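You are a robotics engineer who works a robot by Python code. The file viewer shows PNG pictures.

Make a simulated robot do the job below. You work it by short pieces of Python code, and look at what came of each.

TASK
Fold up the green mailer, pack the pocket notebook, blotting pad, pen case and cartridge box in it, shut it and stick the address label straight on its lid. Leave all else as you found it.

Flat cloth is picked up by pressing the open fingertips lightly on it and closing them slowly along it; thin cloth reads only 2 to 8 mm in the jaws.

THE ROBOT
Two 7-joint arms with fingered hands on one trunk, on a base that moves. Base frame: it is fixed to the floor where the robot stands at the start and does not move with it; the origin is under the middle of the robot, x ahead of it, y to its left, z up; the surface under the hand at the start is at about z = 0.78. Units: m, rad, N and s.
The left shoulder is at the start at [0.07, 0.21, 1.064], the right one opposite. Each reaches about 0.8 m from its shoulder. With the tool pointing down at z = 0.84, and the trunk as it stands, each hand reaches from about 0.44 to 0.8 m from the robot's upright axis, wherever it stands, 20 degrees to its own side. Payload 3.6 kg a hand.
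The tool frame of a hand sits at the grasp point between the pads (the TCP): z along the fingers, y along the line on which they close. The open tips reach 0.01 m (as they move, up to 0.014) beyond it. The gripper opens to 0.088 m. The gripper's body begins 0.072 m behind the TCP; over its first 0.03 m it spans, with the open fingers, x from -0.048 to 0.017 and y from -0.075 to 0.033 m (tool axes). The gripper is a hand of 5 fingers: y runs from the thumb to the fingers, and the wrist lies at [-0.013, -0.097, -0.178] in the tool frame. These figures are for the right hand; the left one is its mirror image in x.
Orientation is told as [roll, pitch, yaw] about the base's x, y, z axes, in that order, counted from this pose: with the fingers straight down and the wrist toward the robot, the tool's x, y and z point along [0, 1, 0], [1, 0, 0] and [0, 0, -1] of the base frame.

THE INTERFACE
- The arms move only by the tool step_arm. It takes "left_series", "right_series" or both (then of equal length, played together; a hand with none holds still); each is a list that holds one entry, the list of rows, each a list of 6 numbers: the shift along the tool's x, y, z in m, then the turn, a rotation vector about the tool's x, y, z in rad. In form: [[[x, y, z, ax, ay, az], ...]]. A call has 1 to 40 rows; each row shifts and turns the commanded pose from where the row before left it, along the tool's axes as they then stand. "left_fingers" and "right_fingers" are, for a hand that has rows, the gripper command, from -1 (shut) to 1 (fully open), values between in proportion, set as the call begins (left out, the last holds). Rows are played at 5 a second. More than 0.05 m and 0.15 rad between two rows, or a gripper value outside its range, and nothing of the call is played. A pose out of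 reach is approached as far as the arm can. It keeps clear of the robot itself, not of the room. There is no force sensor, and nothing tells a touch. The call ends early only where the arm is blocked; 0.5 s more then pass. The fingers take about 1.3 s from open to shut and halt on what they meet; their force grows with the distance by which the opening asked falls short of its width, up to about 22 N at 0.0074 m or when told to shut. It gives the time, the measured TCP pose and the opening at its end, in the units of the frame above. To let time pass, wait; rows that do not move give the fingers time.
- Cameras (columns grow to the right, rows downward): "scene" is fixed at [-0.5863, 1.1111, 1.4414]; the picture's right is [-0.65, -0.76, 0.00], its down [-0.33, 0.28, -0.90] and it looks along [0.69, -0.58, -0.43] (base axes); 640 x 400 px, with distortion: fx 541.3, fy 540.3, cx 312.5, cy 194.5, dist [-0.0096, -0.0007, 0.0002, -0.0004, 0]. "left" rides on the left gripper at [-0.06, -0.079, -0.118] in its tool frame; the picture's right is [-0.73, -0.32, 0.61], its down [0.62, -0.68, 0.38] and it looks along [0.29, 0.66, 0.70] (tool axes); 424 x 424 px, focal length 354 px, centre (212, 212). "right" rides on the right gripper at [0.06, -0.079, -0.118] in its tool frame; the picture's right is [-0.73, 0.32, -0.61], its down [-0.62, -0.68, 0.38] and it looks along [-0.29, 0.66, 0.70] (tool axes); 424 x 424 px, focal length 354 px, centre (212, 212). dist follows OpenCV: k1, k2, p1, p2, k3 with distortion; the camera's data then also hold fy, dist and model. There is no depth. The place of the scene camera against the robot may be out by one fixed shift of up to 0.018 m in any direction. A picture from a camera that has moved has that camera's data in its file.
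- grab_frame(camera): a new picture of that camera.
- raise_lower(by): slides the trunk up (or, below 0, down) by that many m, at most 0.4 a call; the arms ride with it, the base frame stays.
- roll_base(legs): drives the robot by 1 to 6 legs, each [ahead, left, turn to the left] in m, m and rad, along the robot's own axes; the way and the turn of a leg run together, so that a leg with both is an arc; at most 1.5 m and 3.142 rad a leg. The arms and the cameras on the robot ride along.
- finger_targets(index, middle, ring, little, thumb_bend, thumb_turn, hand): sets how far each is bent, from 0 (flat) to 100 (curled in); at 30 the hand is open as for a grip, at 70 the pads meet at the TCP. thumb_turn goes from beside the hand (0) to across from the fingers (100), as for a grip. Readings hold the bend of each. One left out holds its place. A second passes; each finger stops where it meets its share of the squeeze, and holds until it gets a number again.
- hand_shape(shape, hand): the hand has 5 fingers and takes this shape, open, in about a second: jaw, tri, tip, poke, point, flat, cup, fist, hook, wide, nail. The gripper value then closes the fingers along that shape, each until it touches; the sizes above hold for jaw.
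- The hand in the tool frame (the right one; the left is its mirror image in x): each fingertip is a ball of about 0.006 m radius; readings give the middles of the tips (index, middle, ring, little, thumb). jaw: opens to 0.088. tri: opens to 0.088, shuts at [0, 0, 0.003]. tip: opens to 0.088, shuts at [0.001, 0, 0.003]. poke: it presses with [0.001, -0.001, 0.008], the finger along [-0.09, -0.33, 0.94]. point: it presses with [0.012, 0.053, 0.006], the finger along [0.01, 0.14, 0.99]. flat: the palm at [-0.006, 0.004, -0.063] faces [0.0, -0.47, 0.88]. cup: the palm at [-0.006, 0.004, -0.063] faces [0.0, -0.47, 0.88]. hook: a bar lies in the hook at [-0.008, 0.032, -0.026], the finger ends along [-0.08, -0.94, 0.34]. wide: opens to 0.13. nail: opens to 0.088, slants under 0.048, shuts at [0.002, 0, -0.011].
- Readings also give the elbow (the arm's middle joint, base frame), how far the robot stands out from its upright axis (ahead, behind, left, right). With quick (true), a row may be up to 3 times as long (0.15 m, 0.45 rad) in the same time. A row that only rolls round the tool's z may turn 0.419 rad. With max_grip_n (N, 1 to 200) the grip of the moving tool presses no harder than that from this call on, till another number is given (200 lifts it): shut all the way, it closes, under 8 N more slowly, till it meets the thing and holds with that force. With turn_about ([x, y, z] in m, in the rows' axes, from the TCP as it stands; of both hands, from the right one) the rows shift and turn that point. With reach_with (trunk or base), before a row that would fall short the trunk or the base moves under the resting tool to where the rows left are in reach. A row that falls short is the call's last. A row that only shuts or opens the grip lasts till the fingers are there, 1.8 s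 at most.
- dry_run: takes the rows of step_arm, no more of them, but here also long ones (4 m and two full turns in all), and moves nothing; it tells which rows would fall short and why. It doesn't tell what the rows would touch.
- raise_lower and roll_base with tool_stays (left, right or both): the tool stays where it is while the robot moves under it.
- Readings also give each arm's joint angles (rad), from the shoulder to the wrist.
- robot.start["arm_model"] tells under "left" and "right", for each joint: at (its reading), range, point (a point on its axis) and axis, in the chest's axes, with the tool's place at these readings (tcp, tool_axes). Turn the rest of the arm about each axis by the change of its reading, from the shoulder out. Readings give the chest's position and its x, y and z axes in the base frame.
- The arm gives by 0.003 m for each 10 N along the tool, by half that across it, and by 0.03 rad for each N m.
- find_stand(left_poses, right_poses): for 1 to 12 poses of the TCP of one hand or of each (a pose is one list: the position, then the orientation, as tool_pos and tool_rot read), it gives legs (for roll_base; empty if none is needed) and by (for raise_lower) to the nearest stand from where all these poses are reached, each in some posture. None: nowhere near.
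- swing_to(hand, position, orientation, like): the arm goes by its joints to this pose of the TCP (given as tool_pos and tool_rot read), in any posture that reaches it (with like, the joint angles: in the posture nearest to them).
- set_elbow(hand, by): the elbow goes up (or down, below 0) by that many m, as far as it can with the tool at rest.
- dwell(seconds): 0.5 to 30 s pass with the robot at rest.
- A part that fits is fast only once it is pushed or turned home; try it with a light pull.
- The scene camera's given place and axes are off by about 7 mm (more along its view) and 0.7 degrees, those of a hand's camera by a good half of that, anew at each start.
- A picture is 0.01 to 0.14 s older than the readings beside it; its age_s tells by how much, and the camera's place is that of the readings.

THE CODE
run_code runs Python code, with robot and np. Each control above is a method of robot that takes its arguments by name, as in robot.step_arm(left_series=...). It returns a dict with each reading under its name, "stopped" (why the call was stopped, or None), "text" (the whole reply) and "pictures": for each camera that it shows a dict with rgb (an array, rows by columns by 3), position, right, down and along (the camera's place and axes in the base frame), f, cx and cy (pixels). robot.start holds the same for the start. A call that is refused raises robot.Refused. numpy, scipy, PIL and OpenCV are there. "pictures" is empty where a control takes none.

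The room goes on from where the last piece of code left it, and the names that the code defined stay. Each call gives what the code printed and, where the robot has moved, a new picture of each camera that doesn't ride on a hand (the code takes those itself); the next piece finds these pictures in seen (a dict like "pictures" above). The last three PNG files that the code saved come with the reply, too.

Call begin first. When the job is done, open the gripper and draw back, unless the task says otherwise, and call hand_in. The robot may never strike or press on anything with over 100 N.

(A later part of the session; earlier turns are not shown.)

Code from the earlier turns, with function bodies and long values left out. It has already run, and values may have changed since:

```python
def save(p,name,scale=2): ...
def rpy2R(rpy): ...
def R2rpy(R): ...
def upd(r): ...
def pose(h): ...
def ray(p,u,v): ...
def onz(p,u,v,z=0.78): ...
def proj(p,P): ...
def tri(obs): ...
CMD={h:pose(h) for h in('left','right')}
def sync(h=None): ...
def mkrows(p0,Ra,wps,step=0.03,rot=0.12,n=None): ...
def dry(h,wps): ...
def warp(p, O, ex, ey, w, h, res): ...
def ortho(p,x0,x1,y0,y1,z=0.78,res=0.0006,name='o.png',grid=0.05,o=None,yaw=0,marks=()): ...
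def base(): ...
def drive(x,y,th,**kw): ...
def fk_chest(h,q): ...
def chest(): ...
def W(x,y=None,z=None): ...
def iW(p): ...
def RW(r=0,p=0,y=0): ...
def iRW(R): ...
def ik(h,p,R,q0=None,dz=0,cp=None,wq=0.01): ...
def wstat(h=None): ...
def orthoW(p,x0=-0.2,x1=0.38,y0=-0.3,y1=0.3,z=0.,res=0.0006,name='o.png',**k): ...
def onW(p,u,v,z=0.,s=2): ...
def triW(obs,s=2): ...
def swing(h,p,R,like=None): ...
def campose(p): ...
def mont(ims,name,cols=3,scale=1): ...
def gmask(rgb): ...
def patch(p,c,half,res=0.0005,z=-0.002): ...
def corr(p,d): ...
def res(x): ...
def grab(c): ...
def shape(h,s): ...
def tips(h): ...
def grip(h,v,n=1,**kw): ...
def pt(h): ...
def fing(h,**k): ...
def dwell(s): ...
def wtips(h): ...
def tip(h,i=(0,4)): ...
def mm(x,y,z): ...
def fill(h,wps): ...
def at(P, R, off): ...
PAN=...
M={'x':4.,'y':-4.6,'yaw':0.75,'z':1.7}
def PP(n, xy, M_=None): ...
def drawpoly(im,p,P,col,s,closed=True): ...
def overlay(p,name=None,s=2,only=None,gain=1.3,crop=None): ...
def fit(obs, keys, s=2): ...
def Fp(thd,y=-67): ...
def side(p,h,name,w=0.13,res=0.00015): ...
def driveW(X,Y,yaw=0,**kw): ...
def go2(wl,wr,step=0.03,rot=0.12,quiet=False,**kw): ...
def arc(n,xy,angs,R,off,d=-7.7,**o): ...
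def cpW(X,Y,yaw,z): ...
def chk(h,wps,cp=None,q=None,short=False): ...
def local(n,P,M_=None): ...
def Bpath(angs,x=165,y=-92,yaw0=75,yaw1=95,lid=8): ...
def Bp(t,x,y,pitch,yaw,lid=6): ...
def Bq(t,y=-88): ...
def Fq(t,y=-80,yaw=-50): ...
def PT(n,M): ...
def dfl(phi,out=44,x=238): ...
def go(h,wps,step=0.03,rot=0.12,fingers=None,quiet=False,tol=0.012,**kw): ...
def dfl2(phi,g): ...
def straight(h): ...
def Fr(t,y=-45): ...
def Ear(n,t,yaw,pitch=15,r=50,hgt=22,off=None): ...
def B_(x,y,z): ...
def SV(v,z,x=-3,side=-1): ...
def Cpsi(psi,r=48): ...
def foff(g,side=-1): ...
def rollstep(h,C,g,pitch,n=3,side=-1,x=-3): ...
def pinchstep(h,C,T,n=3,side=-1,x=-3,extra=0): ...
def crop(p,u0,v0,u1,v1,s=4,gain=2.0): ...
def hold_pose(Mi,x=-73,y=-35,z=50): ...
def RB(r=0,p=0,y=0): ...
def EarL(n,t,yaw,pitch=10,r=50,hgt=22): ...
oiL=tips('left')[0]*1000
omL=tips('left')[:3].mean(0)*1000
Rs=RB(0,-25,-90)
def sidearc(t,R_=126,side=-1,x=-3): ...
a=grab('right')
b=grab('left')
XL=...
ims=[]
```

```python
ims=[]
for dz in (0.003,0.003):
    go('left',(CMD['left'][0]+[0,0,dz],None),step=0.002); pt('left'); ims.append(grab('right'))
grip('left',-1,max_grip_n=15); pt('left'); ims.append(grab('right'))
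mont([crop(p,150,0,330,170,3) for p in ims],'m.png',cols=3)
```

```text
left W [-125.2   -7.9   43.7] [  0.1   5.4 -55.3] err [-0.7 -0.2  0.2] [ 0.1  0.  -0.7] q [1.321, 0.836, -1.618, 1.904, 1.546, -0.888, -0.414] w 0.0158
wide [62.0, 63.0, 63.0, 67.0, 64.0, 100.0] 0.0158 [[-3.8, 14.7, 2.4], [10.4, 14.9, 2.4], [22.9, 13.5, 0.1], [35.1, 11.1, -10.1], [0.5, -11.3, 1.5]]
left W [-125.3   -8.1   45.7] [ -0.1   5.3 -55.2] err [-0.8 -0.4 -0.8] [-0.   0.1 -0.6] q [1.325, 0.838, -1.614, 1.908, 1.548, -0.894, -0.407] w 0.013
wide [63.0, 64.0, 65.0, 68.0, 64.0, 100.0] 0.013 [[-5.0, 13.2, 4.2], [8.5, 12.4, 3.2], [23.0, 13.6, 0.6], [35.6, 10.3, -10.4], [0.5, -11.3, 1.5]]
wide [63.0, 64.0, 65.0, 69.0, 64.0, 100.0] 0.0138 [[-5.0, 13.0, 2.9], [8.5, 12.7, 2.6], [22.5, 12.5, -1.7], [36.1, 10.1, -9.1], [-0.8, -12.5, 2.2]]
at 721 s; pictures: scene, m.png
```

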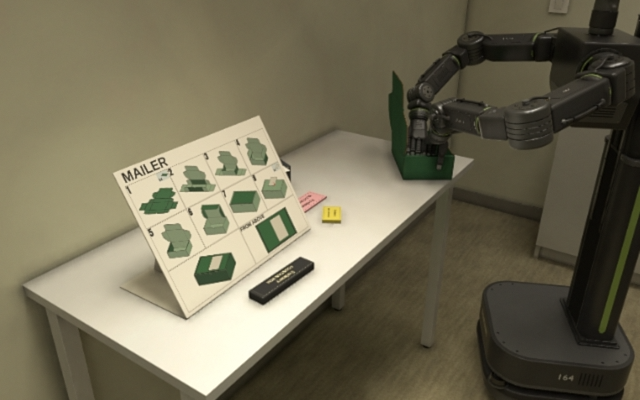

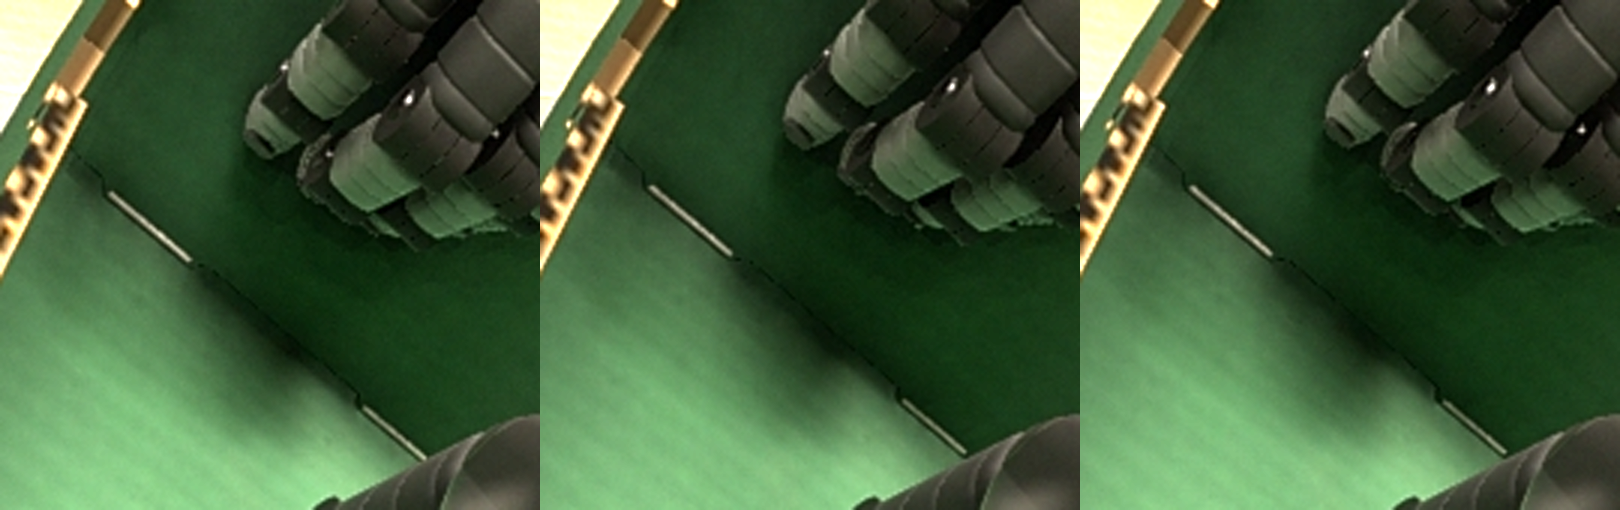

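```python
ims=[]
grip('left',-1,max_grip_n=200); pt('left'); ims.append(grab('right'))
for dz in (0.002,0.002):
    go('left',(CMD['left'][0]+[0,0,dz],None),step=0.002); pt('left'); ims.append(grab('right'))
mont([crop(p,150,0,330,170,3) for p in ims],'m.png',cols=3)
```

```text
wide [68.0, 69.0, 68.0, 70.0, 66.0, 100.0] 0.0095 [[-5.5, 8.2, 2.1], [8.8, 8.9, 0.5], [22.8, 10.2, -0.7], [35.9, 8.6, -10.2], [-1.3, -7.9, 0.9]]
left W [-125.4   -7.1   47.9] [ -0.1   5.3 -55.2] err [-0.9  0.7 -0.6] [-0.1  0.1 -0.6] q [1.33, 0.838, -1.611, 1.909, 1.555, -0.901, -0.408] w 0.0081
wide [69.0, 70.0, 68.0, 70.0, 66.0, 100.0] 0.0081 [[-6.7, 7.6, 3.2], [10.8, 8.1, 1.4], [23.6, 8.9, -1.1], [35.3, 7.4, -10.0], [-1.3, -7.9, 0.9]]
left W [-125.2   -8.6   52.1] [ -0.    5.3 -55.2] err [-0.7 -0.8  1.6] [ 0.   0.  -0.6] q [1.333, 0.84, -1.607, 1.913, 1.557, -0.906, -0.405] w 0.008
wide [69.0, 70.0, 68.0, 70.0, 66.0, 100.0] 0.008 [[-6.7, 7.6, 3.2], [10.8, 8.1, 1.4], [23.6, 8.9, -1.1], [35.3, 7.4, -10.0], [-1.3, -7.9, 0.9]]
at 724 s; pictures: scene, m.png
```

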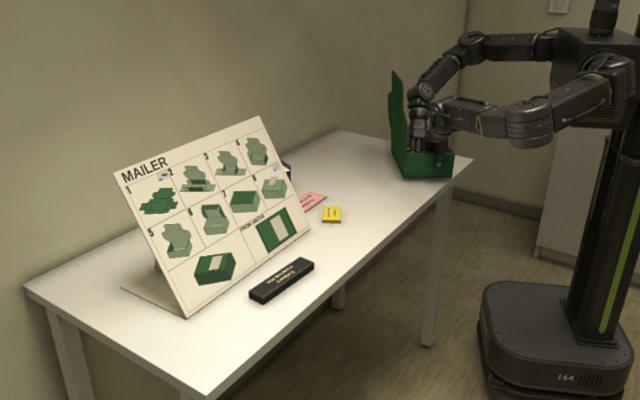

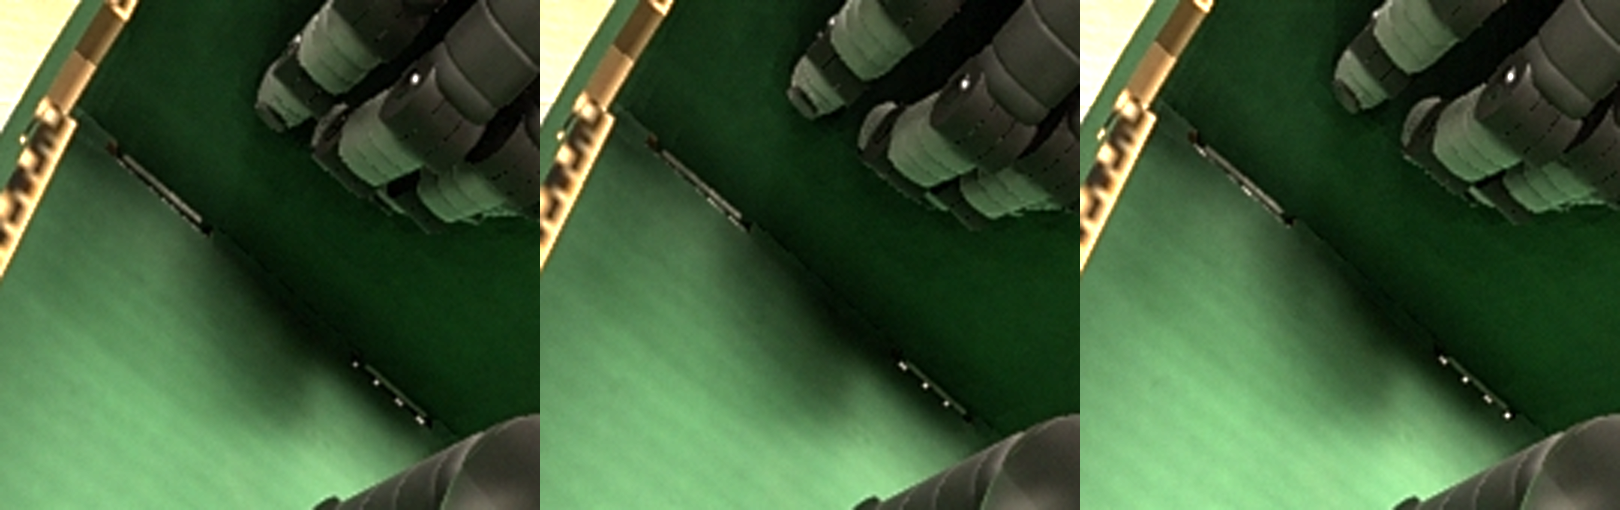

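```python
wstat()
print(M)
p=grab('right'); save(p,'r0.png')
p2=grab('left'); save(p2,'l0.png')
p3=grab('scene'); save(p3,'s0.png')
```

```text
left W [-125.2   -8.6   52.1] [ -0.    5.3 -55.2] err [-0.7 -0.8  1.6] [ 0.   0.  -0.6] q [1.333, 0.84, -1.607, 1.913, 1.557, -0.906, -0.405] w 0.008
right W [ -19.  -120.    14.6] [ -0.5  -1.4 115.2] err [-2.   1.2  7.6] [ 1.5  0.1 -0.2] q [1.477, 0.6, -1.916, 1.566, 2.051, -0.66, -0.932] w 0.0874
{'x': np.float64(-35.31819106414303), 'y': np.float64(-85.16095129709247), 'yaw': np.float64(35.404948911105926), 'z': 1.7, 'F': np.float64(90.77321976269153), 'B': np.float64(87.21475474746325), 'lid': np.float64(-0.3805405002668208), 'tuck': 0, 'eFL': 94, 'eBL': 94, 'dL': 0.0, 'oL': 90, 'sL': 90, 'iL': 90, 'eFR': np.float64(95.85613783458898), 'eBR': np.float64(94.61554553579583), 'dR': 0, 'oR': 90, 'sR': 90, 'iR': 90, 'roll': 0, 'pitch': 0}
at 724 s; pictures: r0.png, l0.png, s0.png
```

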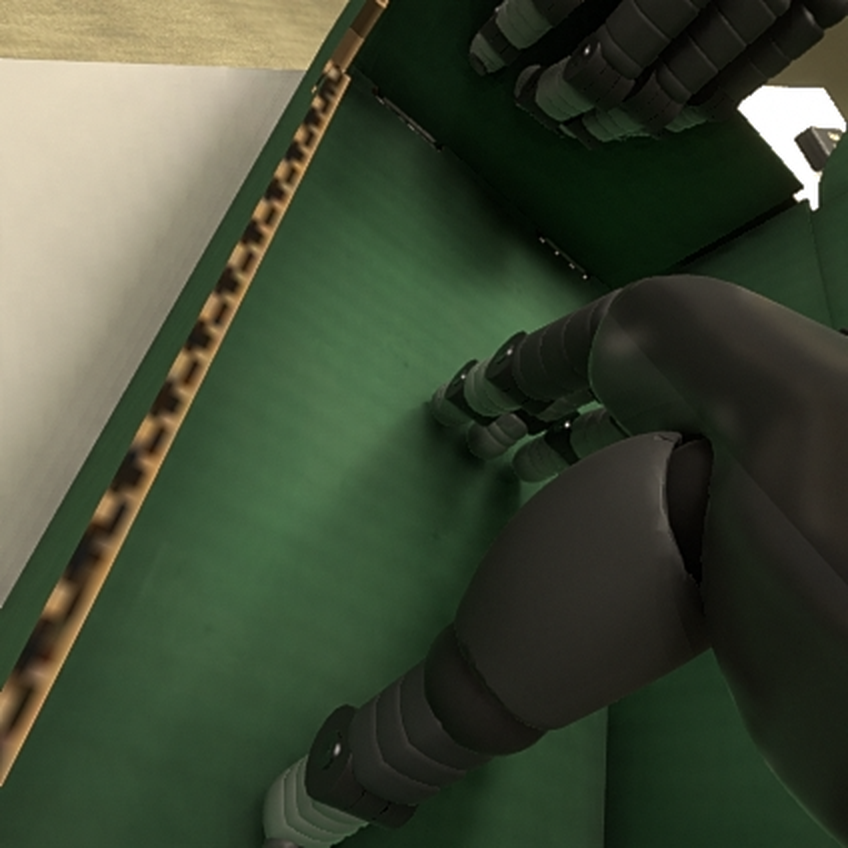

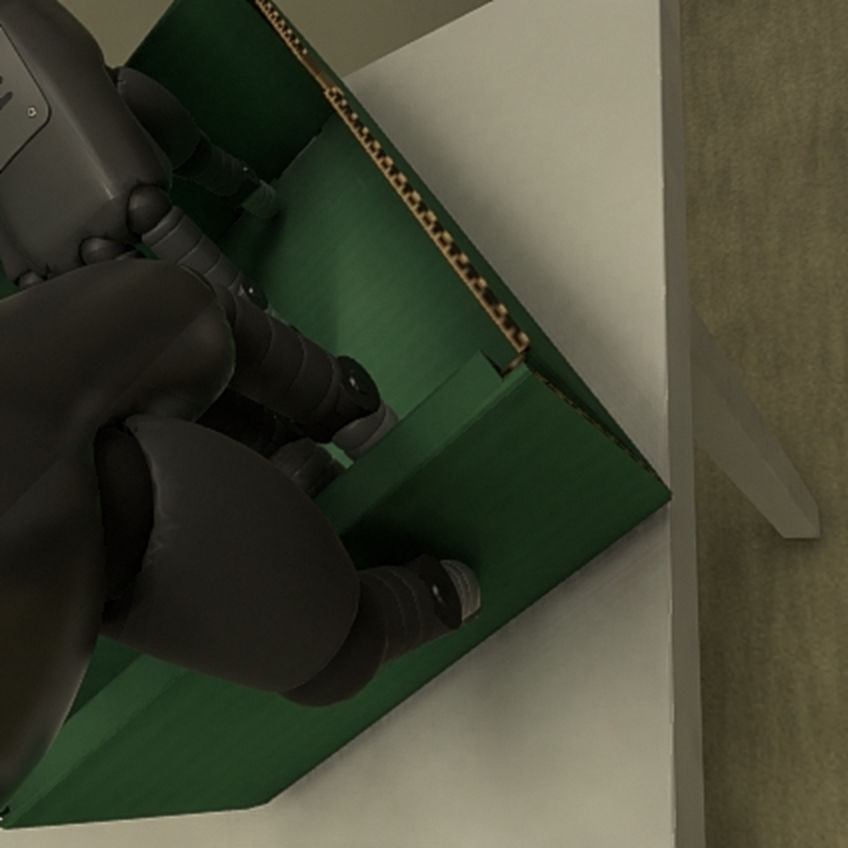

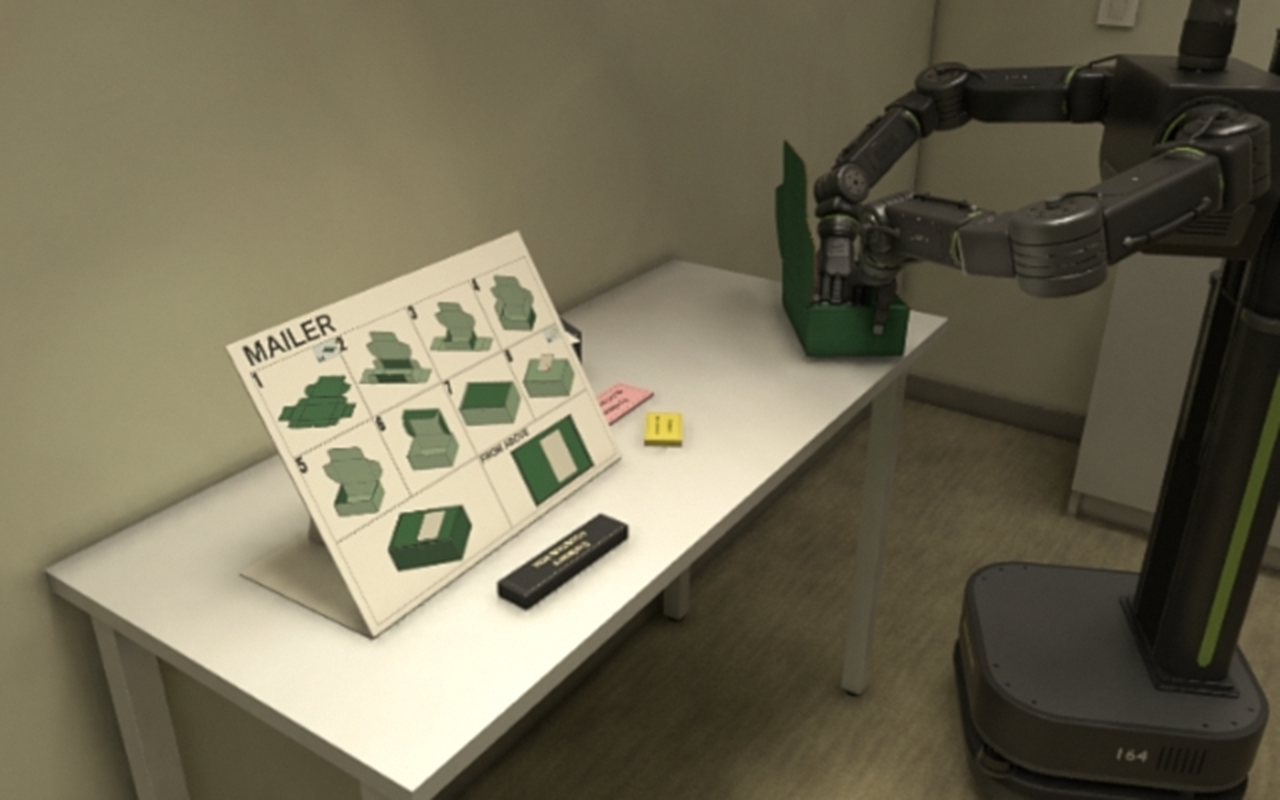

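```python
ims=[crop(grab('right'),150,0,330,170,3)]
for k in range(3):
    p,R=CMD['left']
    go('left',[(p+np.array([0,0,-0.0025]),R)],step=0.002,quiet=True); wstat('left')
    ims.append(crop(grab('right'),150,0,330,170,3))
mont(ims,'m.png',2)
```

```text
left W [-125.9   -7.7   47.6] [ -0.    5.3 -55.2] err [-1.4  0.1 -0.4] [ 0.   0.  -0.6] q [1.326, 0.84, -1.609, 1.908, 1.553, -0.901, -0.41] w 0.0074
left W [-124.5   -6.8   46. ] [ -0.    5.3 -55.2] err [-0.   1.   0.5] [ 0.   0.  -0.6] q [1.325, 0.838, -1.609, 1.904, 1.553, -0.899, -0.414] w 0.0073
left W [-124.1   -6.4   44.8] [ -0.    5.3 -55.2] err [0.4 1.4 1.8] [ 0.   0.  -0.6] q [1.319, 0.838, -1.611, 1.902, 1.552, -0.895, -0.415] w 0.0073
at 726 s; pictures: scene, m.png
```

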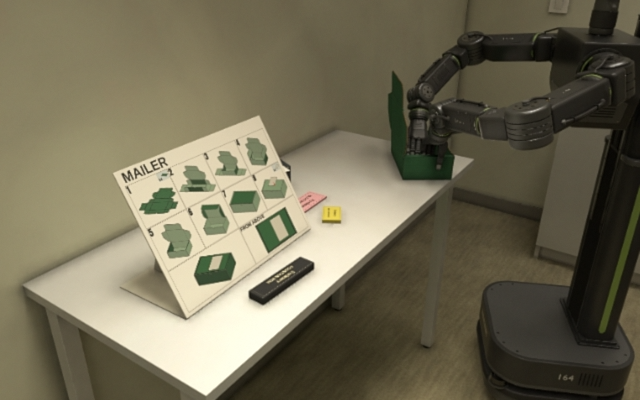

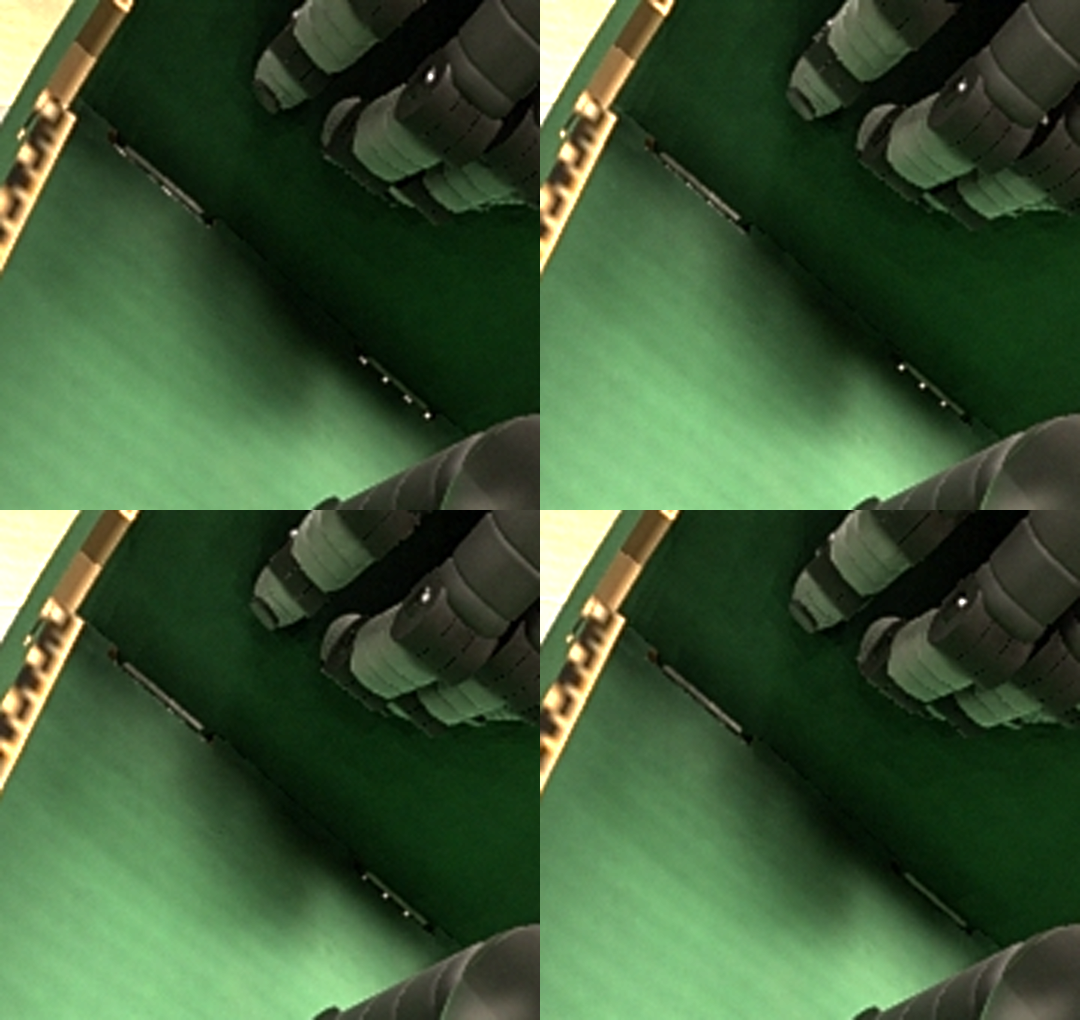

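```python
ims=[]
grip('left',-0.7,n=4); ims.append(crop(grab('right'),150,0,330,170,3)); wstat('left')
grip('left',-0.3,n=4); ims.append(crop(grab('right'),150,0,330,170,3)); wstat('left')
mont(ims,'m.png',2)
```

```text
left W [-125.2   -7.1   43.5] [  0.1   5.4 -55.1] err [-0.7  0.6  0.5] [ 0.1 -0.1 -0.5] q [1.319, 0.838, -1.611, 1.902, 1.546, -0.894, -0.412] w 0.0216
left W [-125.1   -7.    43.4] [  0.1   5.4 -55.1] err [-0.6  0.7  0.4] [ 0.1 -0.1 -0.5] q [1.319, 0.838, -1.611, 1.902, 1.546, -0.894, -0.412] w 0.045
at 730 s; pictures: scene, m.png
```

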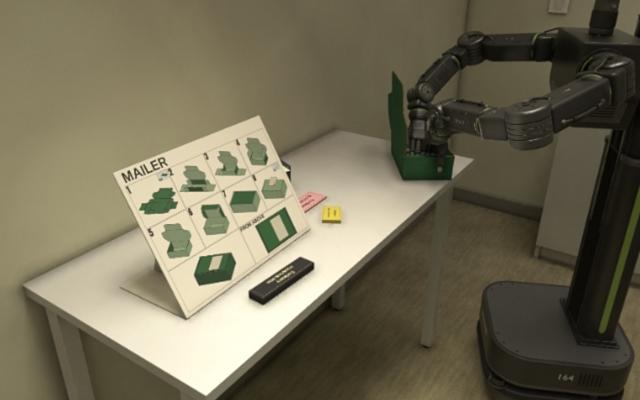

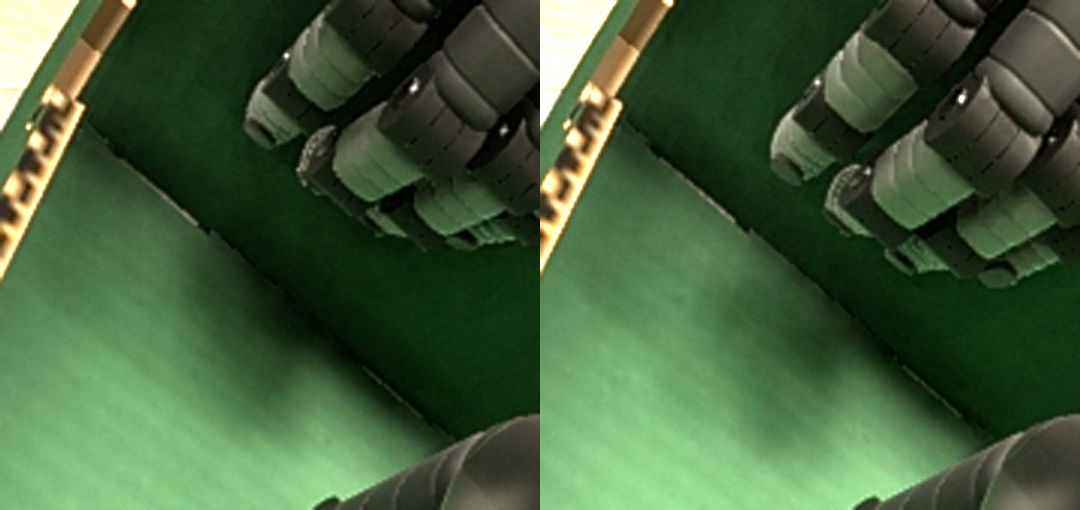

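```python
p,R=CMD['left']
go('left',[(p+np.array([0,0,0.09]),R)],step=0.015,quiet=True); wstat('left')
a=grab('right')
p,R=CMD['right']
go('right',[(p+np.array([0,0,0.11]),R)],step=0.015,quiet=True); wstat('right')
pr=grab('right'); pl=grab('left')
mont([crop(a,0,0,424,424,1.5,1.5),overlay(pr,s=1.5),overlay(pl,s=1.5)],'m.png',3)
```

```text
left W [-125.9   -9.1  134.4] [  0.1   5.3 -55.1] err [-1.4 -1.4  1.4] [-0.  -0.1 -0.5] q [1.471, 0.869, -1.518, 1.977, 1.682, -1.049, -0.353] w 0.0449
right W [ -18.3 -121.   118.4] [ -0.2  -0.1 115.1] err [-1.2  0.2  1.4] [ 0.1 -0.1 -0.3] q [1.681, 0.648, -1.873, 1.677, 2.084, -0.808, -0.784] w 0.0876
at 734 s; pictures: scene, m.png
```

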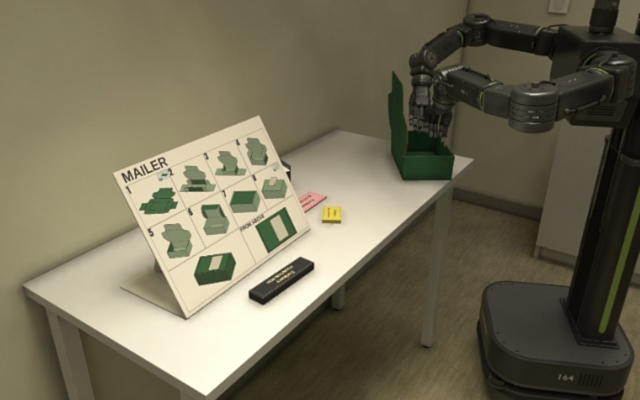

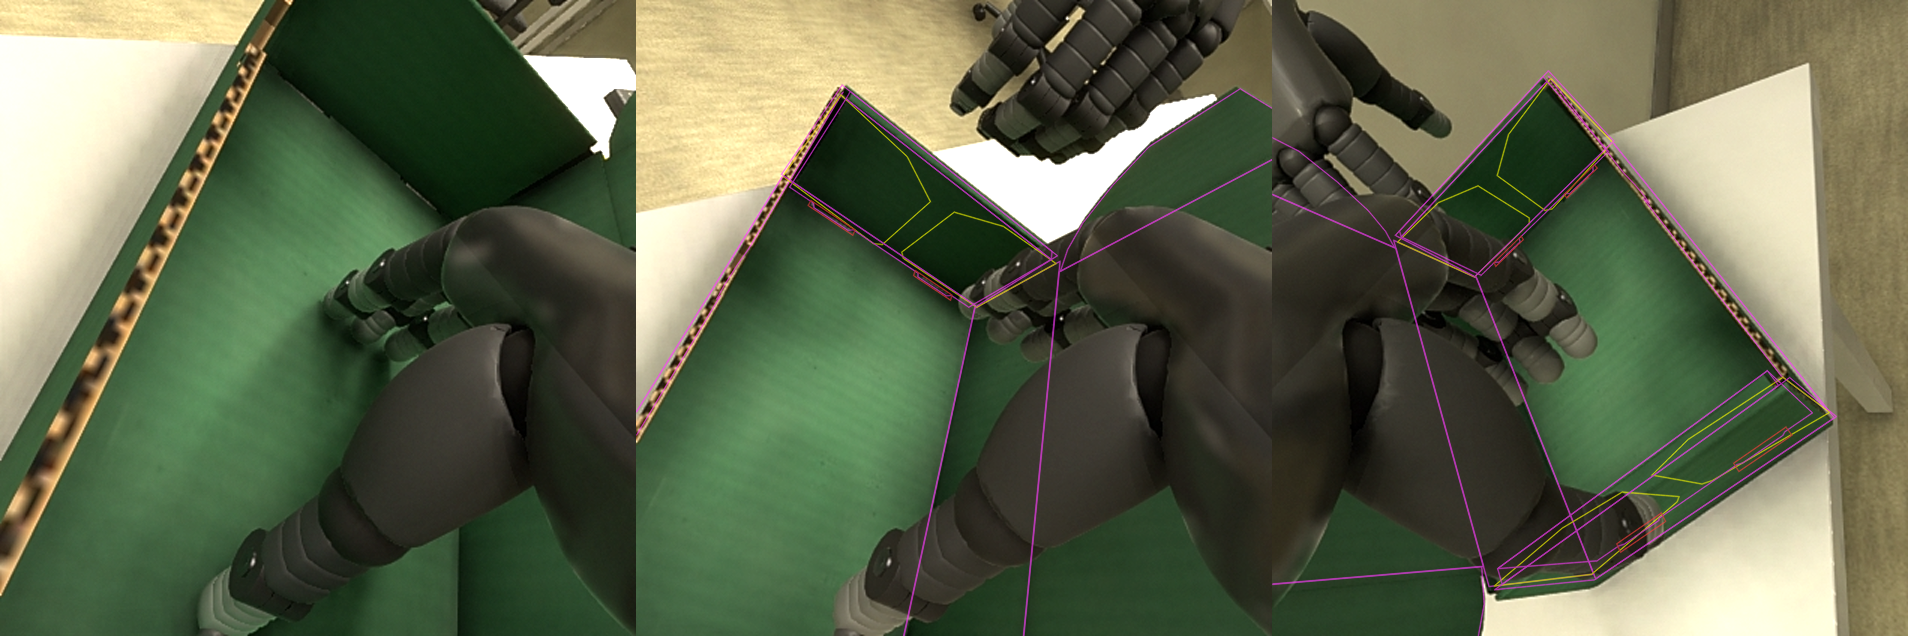

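```python
for n in ['lid','tuck','dL','dR','B','F']: print(n,PAN[n])
chk('left',[(mm(-150,40,170),RW(0,0,-40)),(mm(-150,200,200),RW(0,0,0))])
Mf={**M,'x':40,'y':-10,'yaw':0}
chk('right',[(mm(-50,-140,130),RW(0,0,80)),hold_pose(M,z=130),hold_pose(M),hold_pose(Mf),hold_pose({**Mf,'yaw':-10})])
```

```text
lid ('B', (145, 0), (0, -1), [(145, -107), (284, -107), (284, 107), (145, 107)])
tuck ('lid', (284, 0), (0, -1), [(284, -102), (331, -102), (345, -96), (351, -82), (351, 82), (345, 96), (331, 102), (284, 102)])
dL ('lid', (0, 107), (1, 0), [(146, 107), (150, 122), (160, 138), (180, 156), (204, 171), (255, 171), (277, 107)])
dR ('lid', (0, -107), (-1, 0), [(146, -107), (150, -122), (160, -138), (180, -156), (204, -171), (255, -171), (277, -107)])
B ('base', (72, 0), (0, -1), [(72, -115.5), (145, -115.5), (145, 115.5), (72, 115.5)])
F ('base', (-72, 0), (0, 1), [(-72, -115.5), (-144, -115.5), (-144, -11), (-136, -8), (-133, 0), (-136, 8), (-144, 11), (-144, 115.5), (-72, 115.5)])
[-150.   40.  170.] [  0.   0. -40.] [ 1.55  1.11 -1.54  2.1   1.69 -0.95 -0.2 ] 0.000 0.000 m0.42 el [-481.  236.  344.] wr [-216.  112.  348.]
[-150.  200.  200.] [0. 0. 0.] [ 1.62  1.29 -1.53  1.92  1.49 -1.02  0.22] 0.000 0.000 m0.40 el [-537.  237.  354.] wr [-247.  213.  378.]
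[ -50. -140.  130.] [ 0.  0. 80.] [ 1.52  0.8  -1.64  2.09  1.23 -0.9   0.44] 0.000 0.000 m0.43 el [ -35. -529.  331.] wr [ -54. -238.  308.]
[ -75. -156.  130.] [ 0.  0. 35.] [ 1.98  0.54 -2.14  2.31  0.9  -1.14  1.82] 0.000 0.000 m0.21 el [ -40. -460.  442.] wr [-146. -222.  308.]
[ -75. -156.   50.] [ 0.  0. 35.] [ 1.68  0.54 -2.13  2.23  0.63 -1.2   1.83] 0.000 0.000 m0.21 el [ -25. -453.  360.] wr [-146. -222.  228.]
[-33. -45.  50.] [0. 0. 0.] [ 1.82 -0.04 -2.25  1.61  1.21 -1.23  2.24] 0.000 0.000 m0.19 el [ -77. -286.  402.] wr [-130.  -58.  228.]
[-38. -32.  50.] [  0.   0. -10.] [ 1.82 -0.15 -2.27  1.48  1.37 -1.27  2.32] 0.000 0.000 m0.14 el [ -96. -259.  402.] wr [-136.  -27.  228.]
at 734 s; pictures: none, as the robot has not moved
```

```python
go('left',[(mm(-150,40,170),RW(0,0,-40)),(mm(-150,200,200),RW(0,0,0))],quiet=True)
go('right',[(mm(-50,-140,130),RW(0,0,80)),hold_pose(M,z=125)],fingers=0.0,quiet=True); wstat()
pr=grab('right'); overlay(pr,'r0.png'); pl=grab('left'); save(pl,'l0.png')
```

```text
left W [-149.2  199.8  199.6] [ 0.1 -0.4 -0.4] err [ 0.8 -0.2 -0.4] [ 0.1 -0.4 -0.4] q [1.536, 1.29, -1.403, 1.932, 1.473, -1.058, 0.215] w 0.0449
right W [ -74.4 -155.4  127.7] [ 0.2 -0.2 35.4] err [0.1 0.6 2.7] [ 0.2 -0.  -0.1] q [1.895, 0.593, -2.03, 2.316, 0.892, -1.22, 1.745] w 0.0436
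at 740 s; pictures: scene, r0.png, l0.png
```

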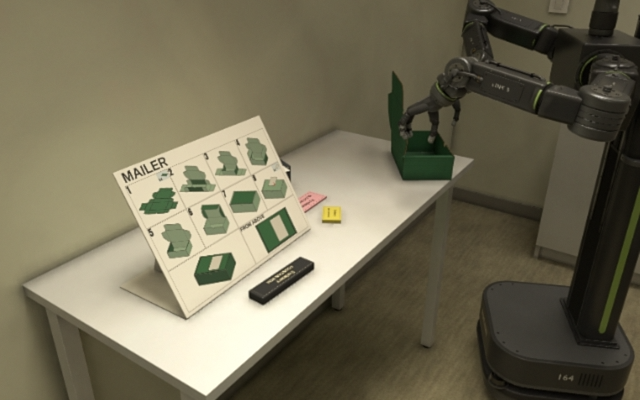

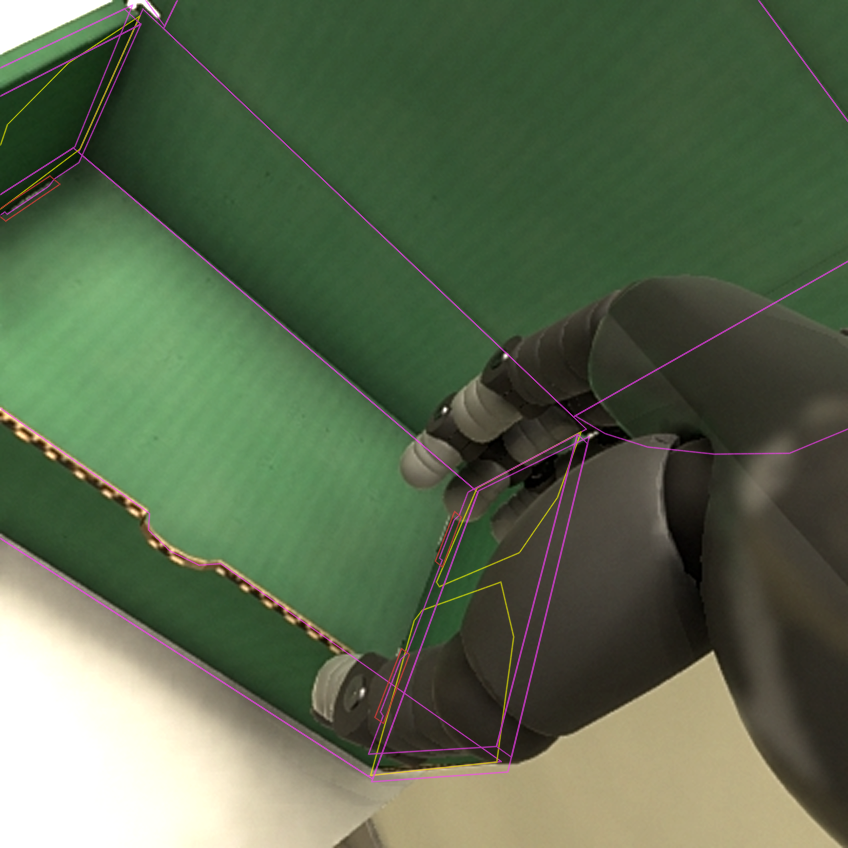

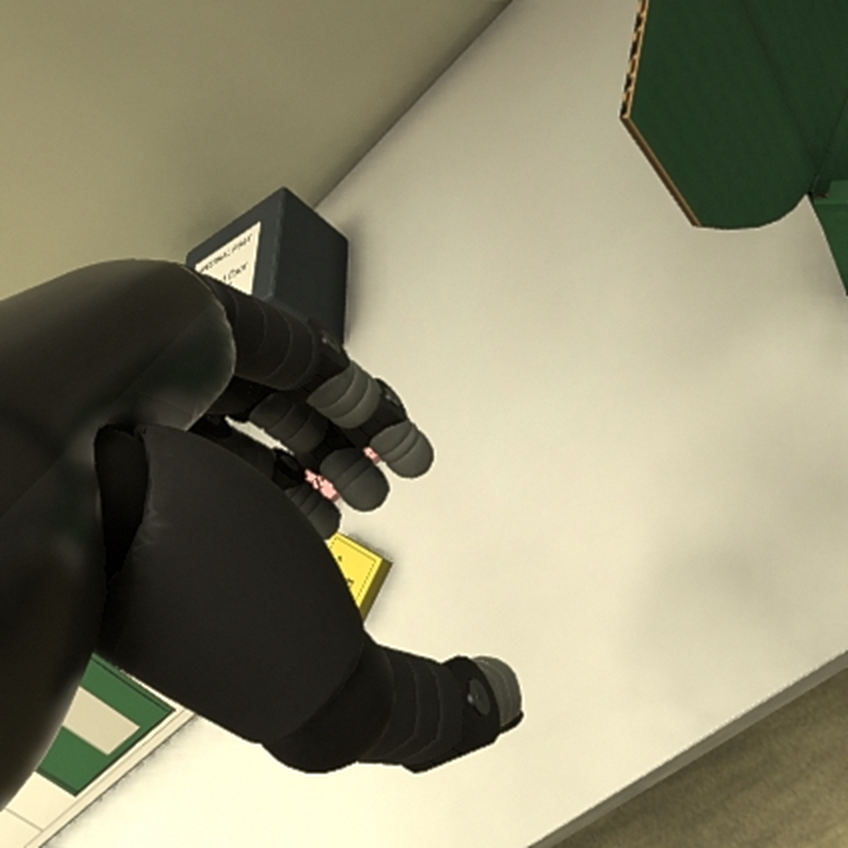

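```python
go('right',[hold_pose(M,y=-15,z=110),hold_pose(M,y=-15,z=48)],step=0.02,quiet=True)
grip('right',-1); wstat('right')
M0_=dict(M)
wps=[]
for t in np.linspace(0,1,9)[1:]:
    Mi={**M0_,'x':M0_['x']+(35-M0_['x'])*t,'y':M0_['y']+(-15-M0_['y'])*t,'yaw':M0_['yaw']+(-3-M0_['yaw'])*t}
    wps.append(hold_pose(Mi,y=-15,z=49))
chk('right',wps,short=True)
go('right',wps,step=0.008,rot=0.04,quiet=True); wstat('right')
M.update(x=35,y=-15,yaw=-3)
pr=grab('right'); overlay(pr,'r0.png'); pl=grab('left'); overlay(pl,'l0.png')
```

```text
right W [ -86.4 -138.5   49.3] [ 0.  -0.2 35.6] err [-0.3  1.2  1.3] [ 0.1 -0.2  0.2] q [1.696, 0.466, -2.122, 2.213, 0.651, -1.222, 1.881] w 0.0
right worst ep 0.000 er 0.000 margin 0.17
right W [-38.3 -24.5  51.8] [ 0.1 -0.4 -3.1] err [0.4 1.7 2.8] [ 0.1 -0.4 -0.1] q [1.703, -0.026, -2.082, 1.539, 1.138, -1.4, 2.199] w 0.0
at 750 s; pictures: scene, r0.png, l0.png
```

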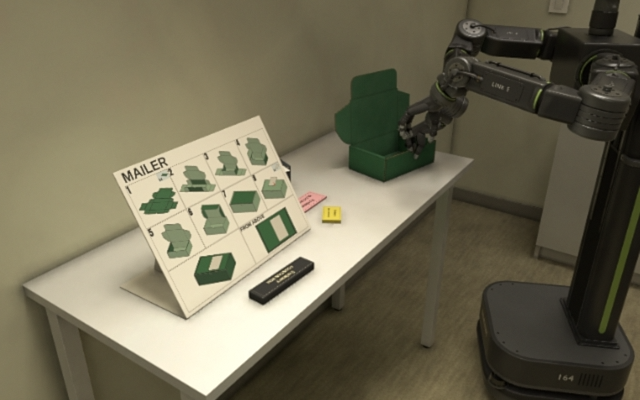

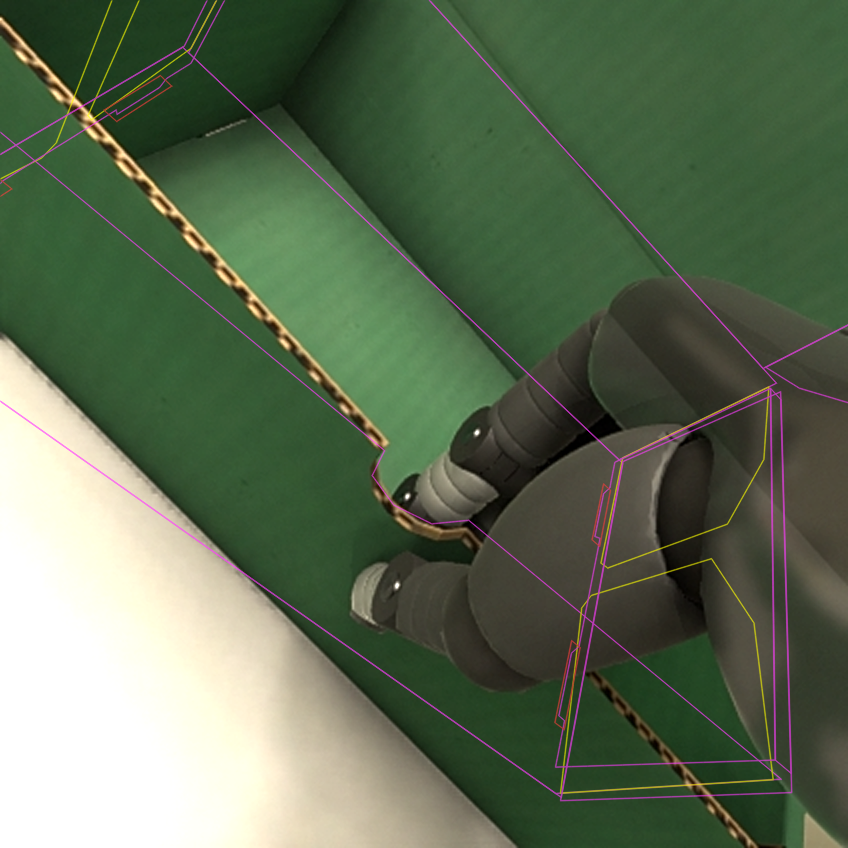

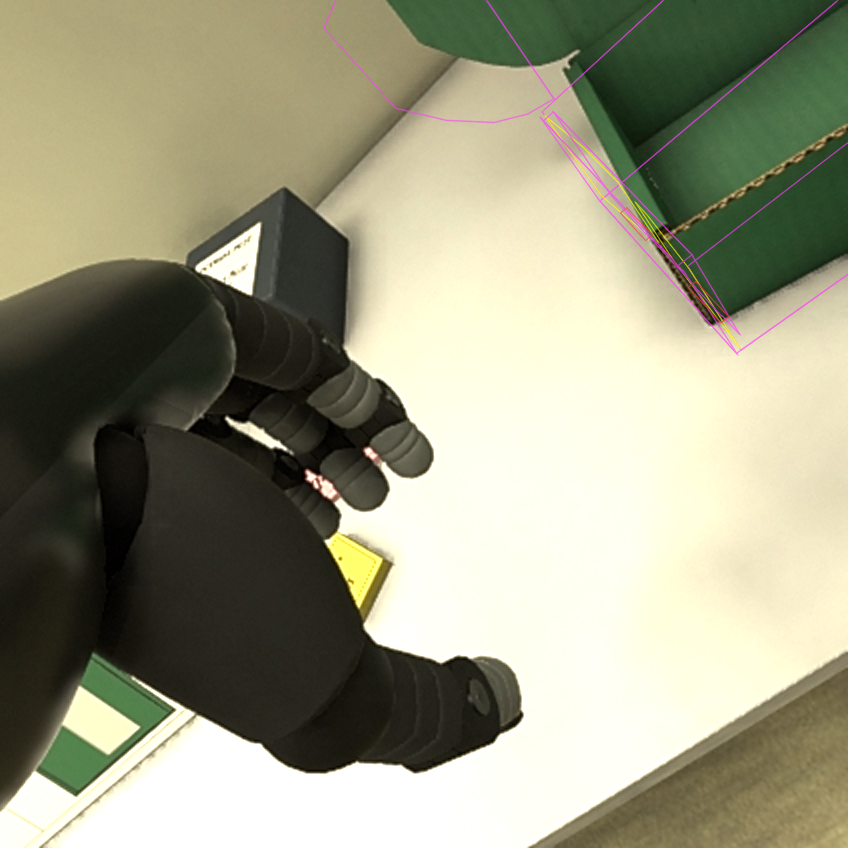

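```python
p,R=CMD['right']
go('right',[(p+np.array([0,0,-0.001]),RW(0,0,10))],step=0.008,rot=0.04,quiet=True)
grip('right',0.0,n=5)
p,R=CMD['right']
go('right',[(p+np.array([0,0,0.08]),R)],step=0.02,quiet=True); wstat('right')
M.update(x=35,y=-15,yaw=0)
pr=grab('right'); overlay(pr,'r0.png'); pl=grab('left'); overlay(pl,'l0.png')
```

```text
right W [-38.2 -26.1 131.8] [ 0.1 -0.3  9.7] err [0.5 0.1 3.8] [ 0.2 -0.3 -0.3] q [1.92, 0.065, -2.046, 1.689, 1.229, -1.3, 1.991] w 0.0436
at 756 s; pictures: scene, r0.png, l0.png
```

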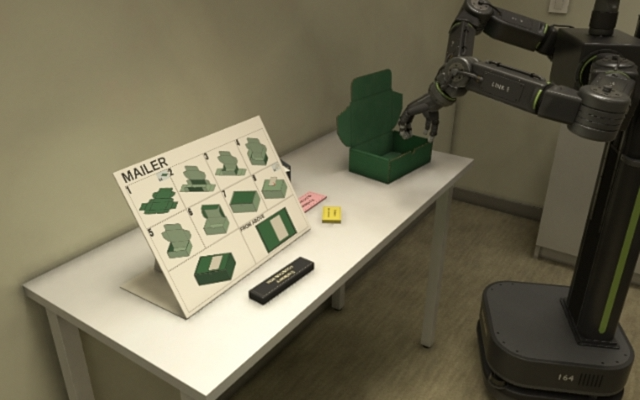

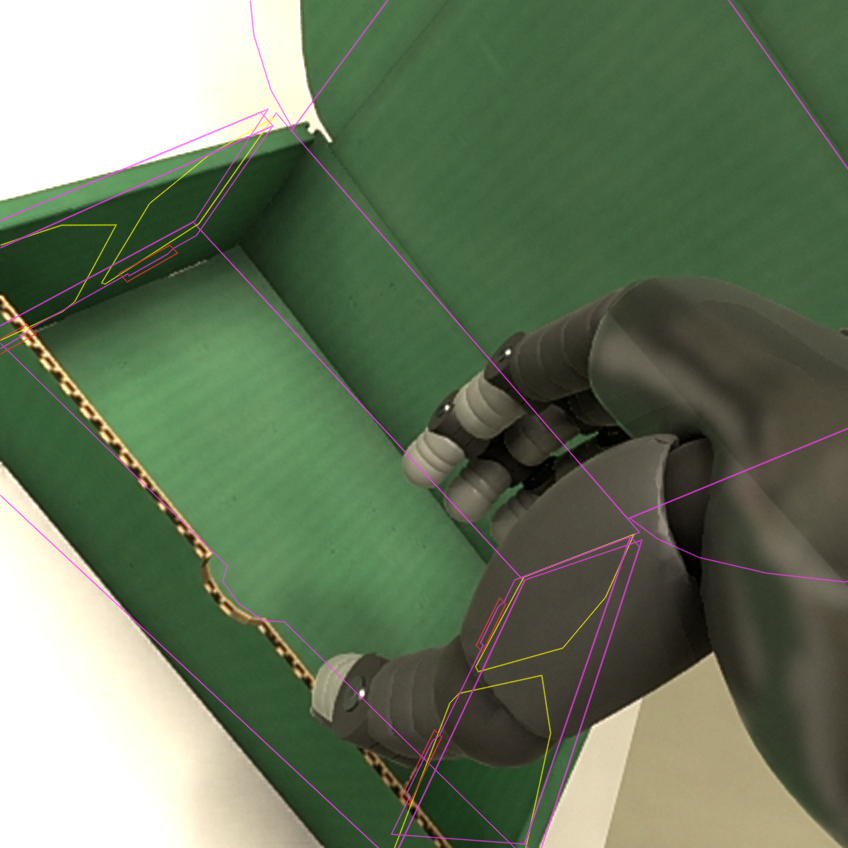

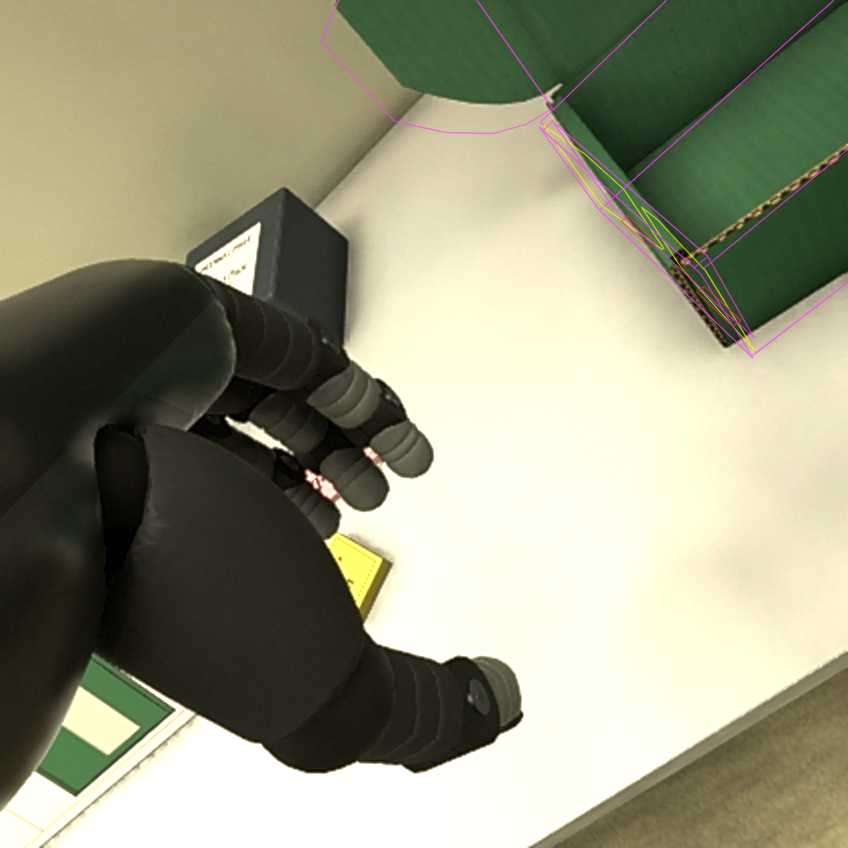

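```python
obs=[(pr,'F',(-144,11),208,556),(pr,'F',(-144,-11),262,626),(pr,'F',[(-144,11),(-144,115)],0,298),(pr,'F',[(-144,-11),(-144,-115)],443,845),
(pr,'base',(72,110),240,245),(pr,'dL',(146,107),331,142),(pl,'dL',(204,171),405,87),(pl,'dL',(255,171),336,9),(pl,'base',(-73.7,118,-1.7),727,346),(pl,'F',[(-144,11),(-144,115)],845,150)]
fit(obs,['x','y','yaw','lid'])
mont([overlay(pr),overlay(pl)],'m.png',2)
```

```text
{'x': 31.5, 'y': -18.5, 'yaw': -7.0, 'lid': 2.1} res [ 0.7  0.  -0.5 -3.  -0.2 -0.  -0.7  2.2 -1.2  3.7  0.1  0.9 -0.2 -0.5
  1.7  2.7 -2.1]
at 756 s; pictures: m.png
```

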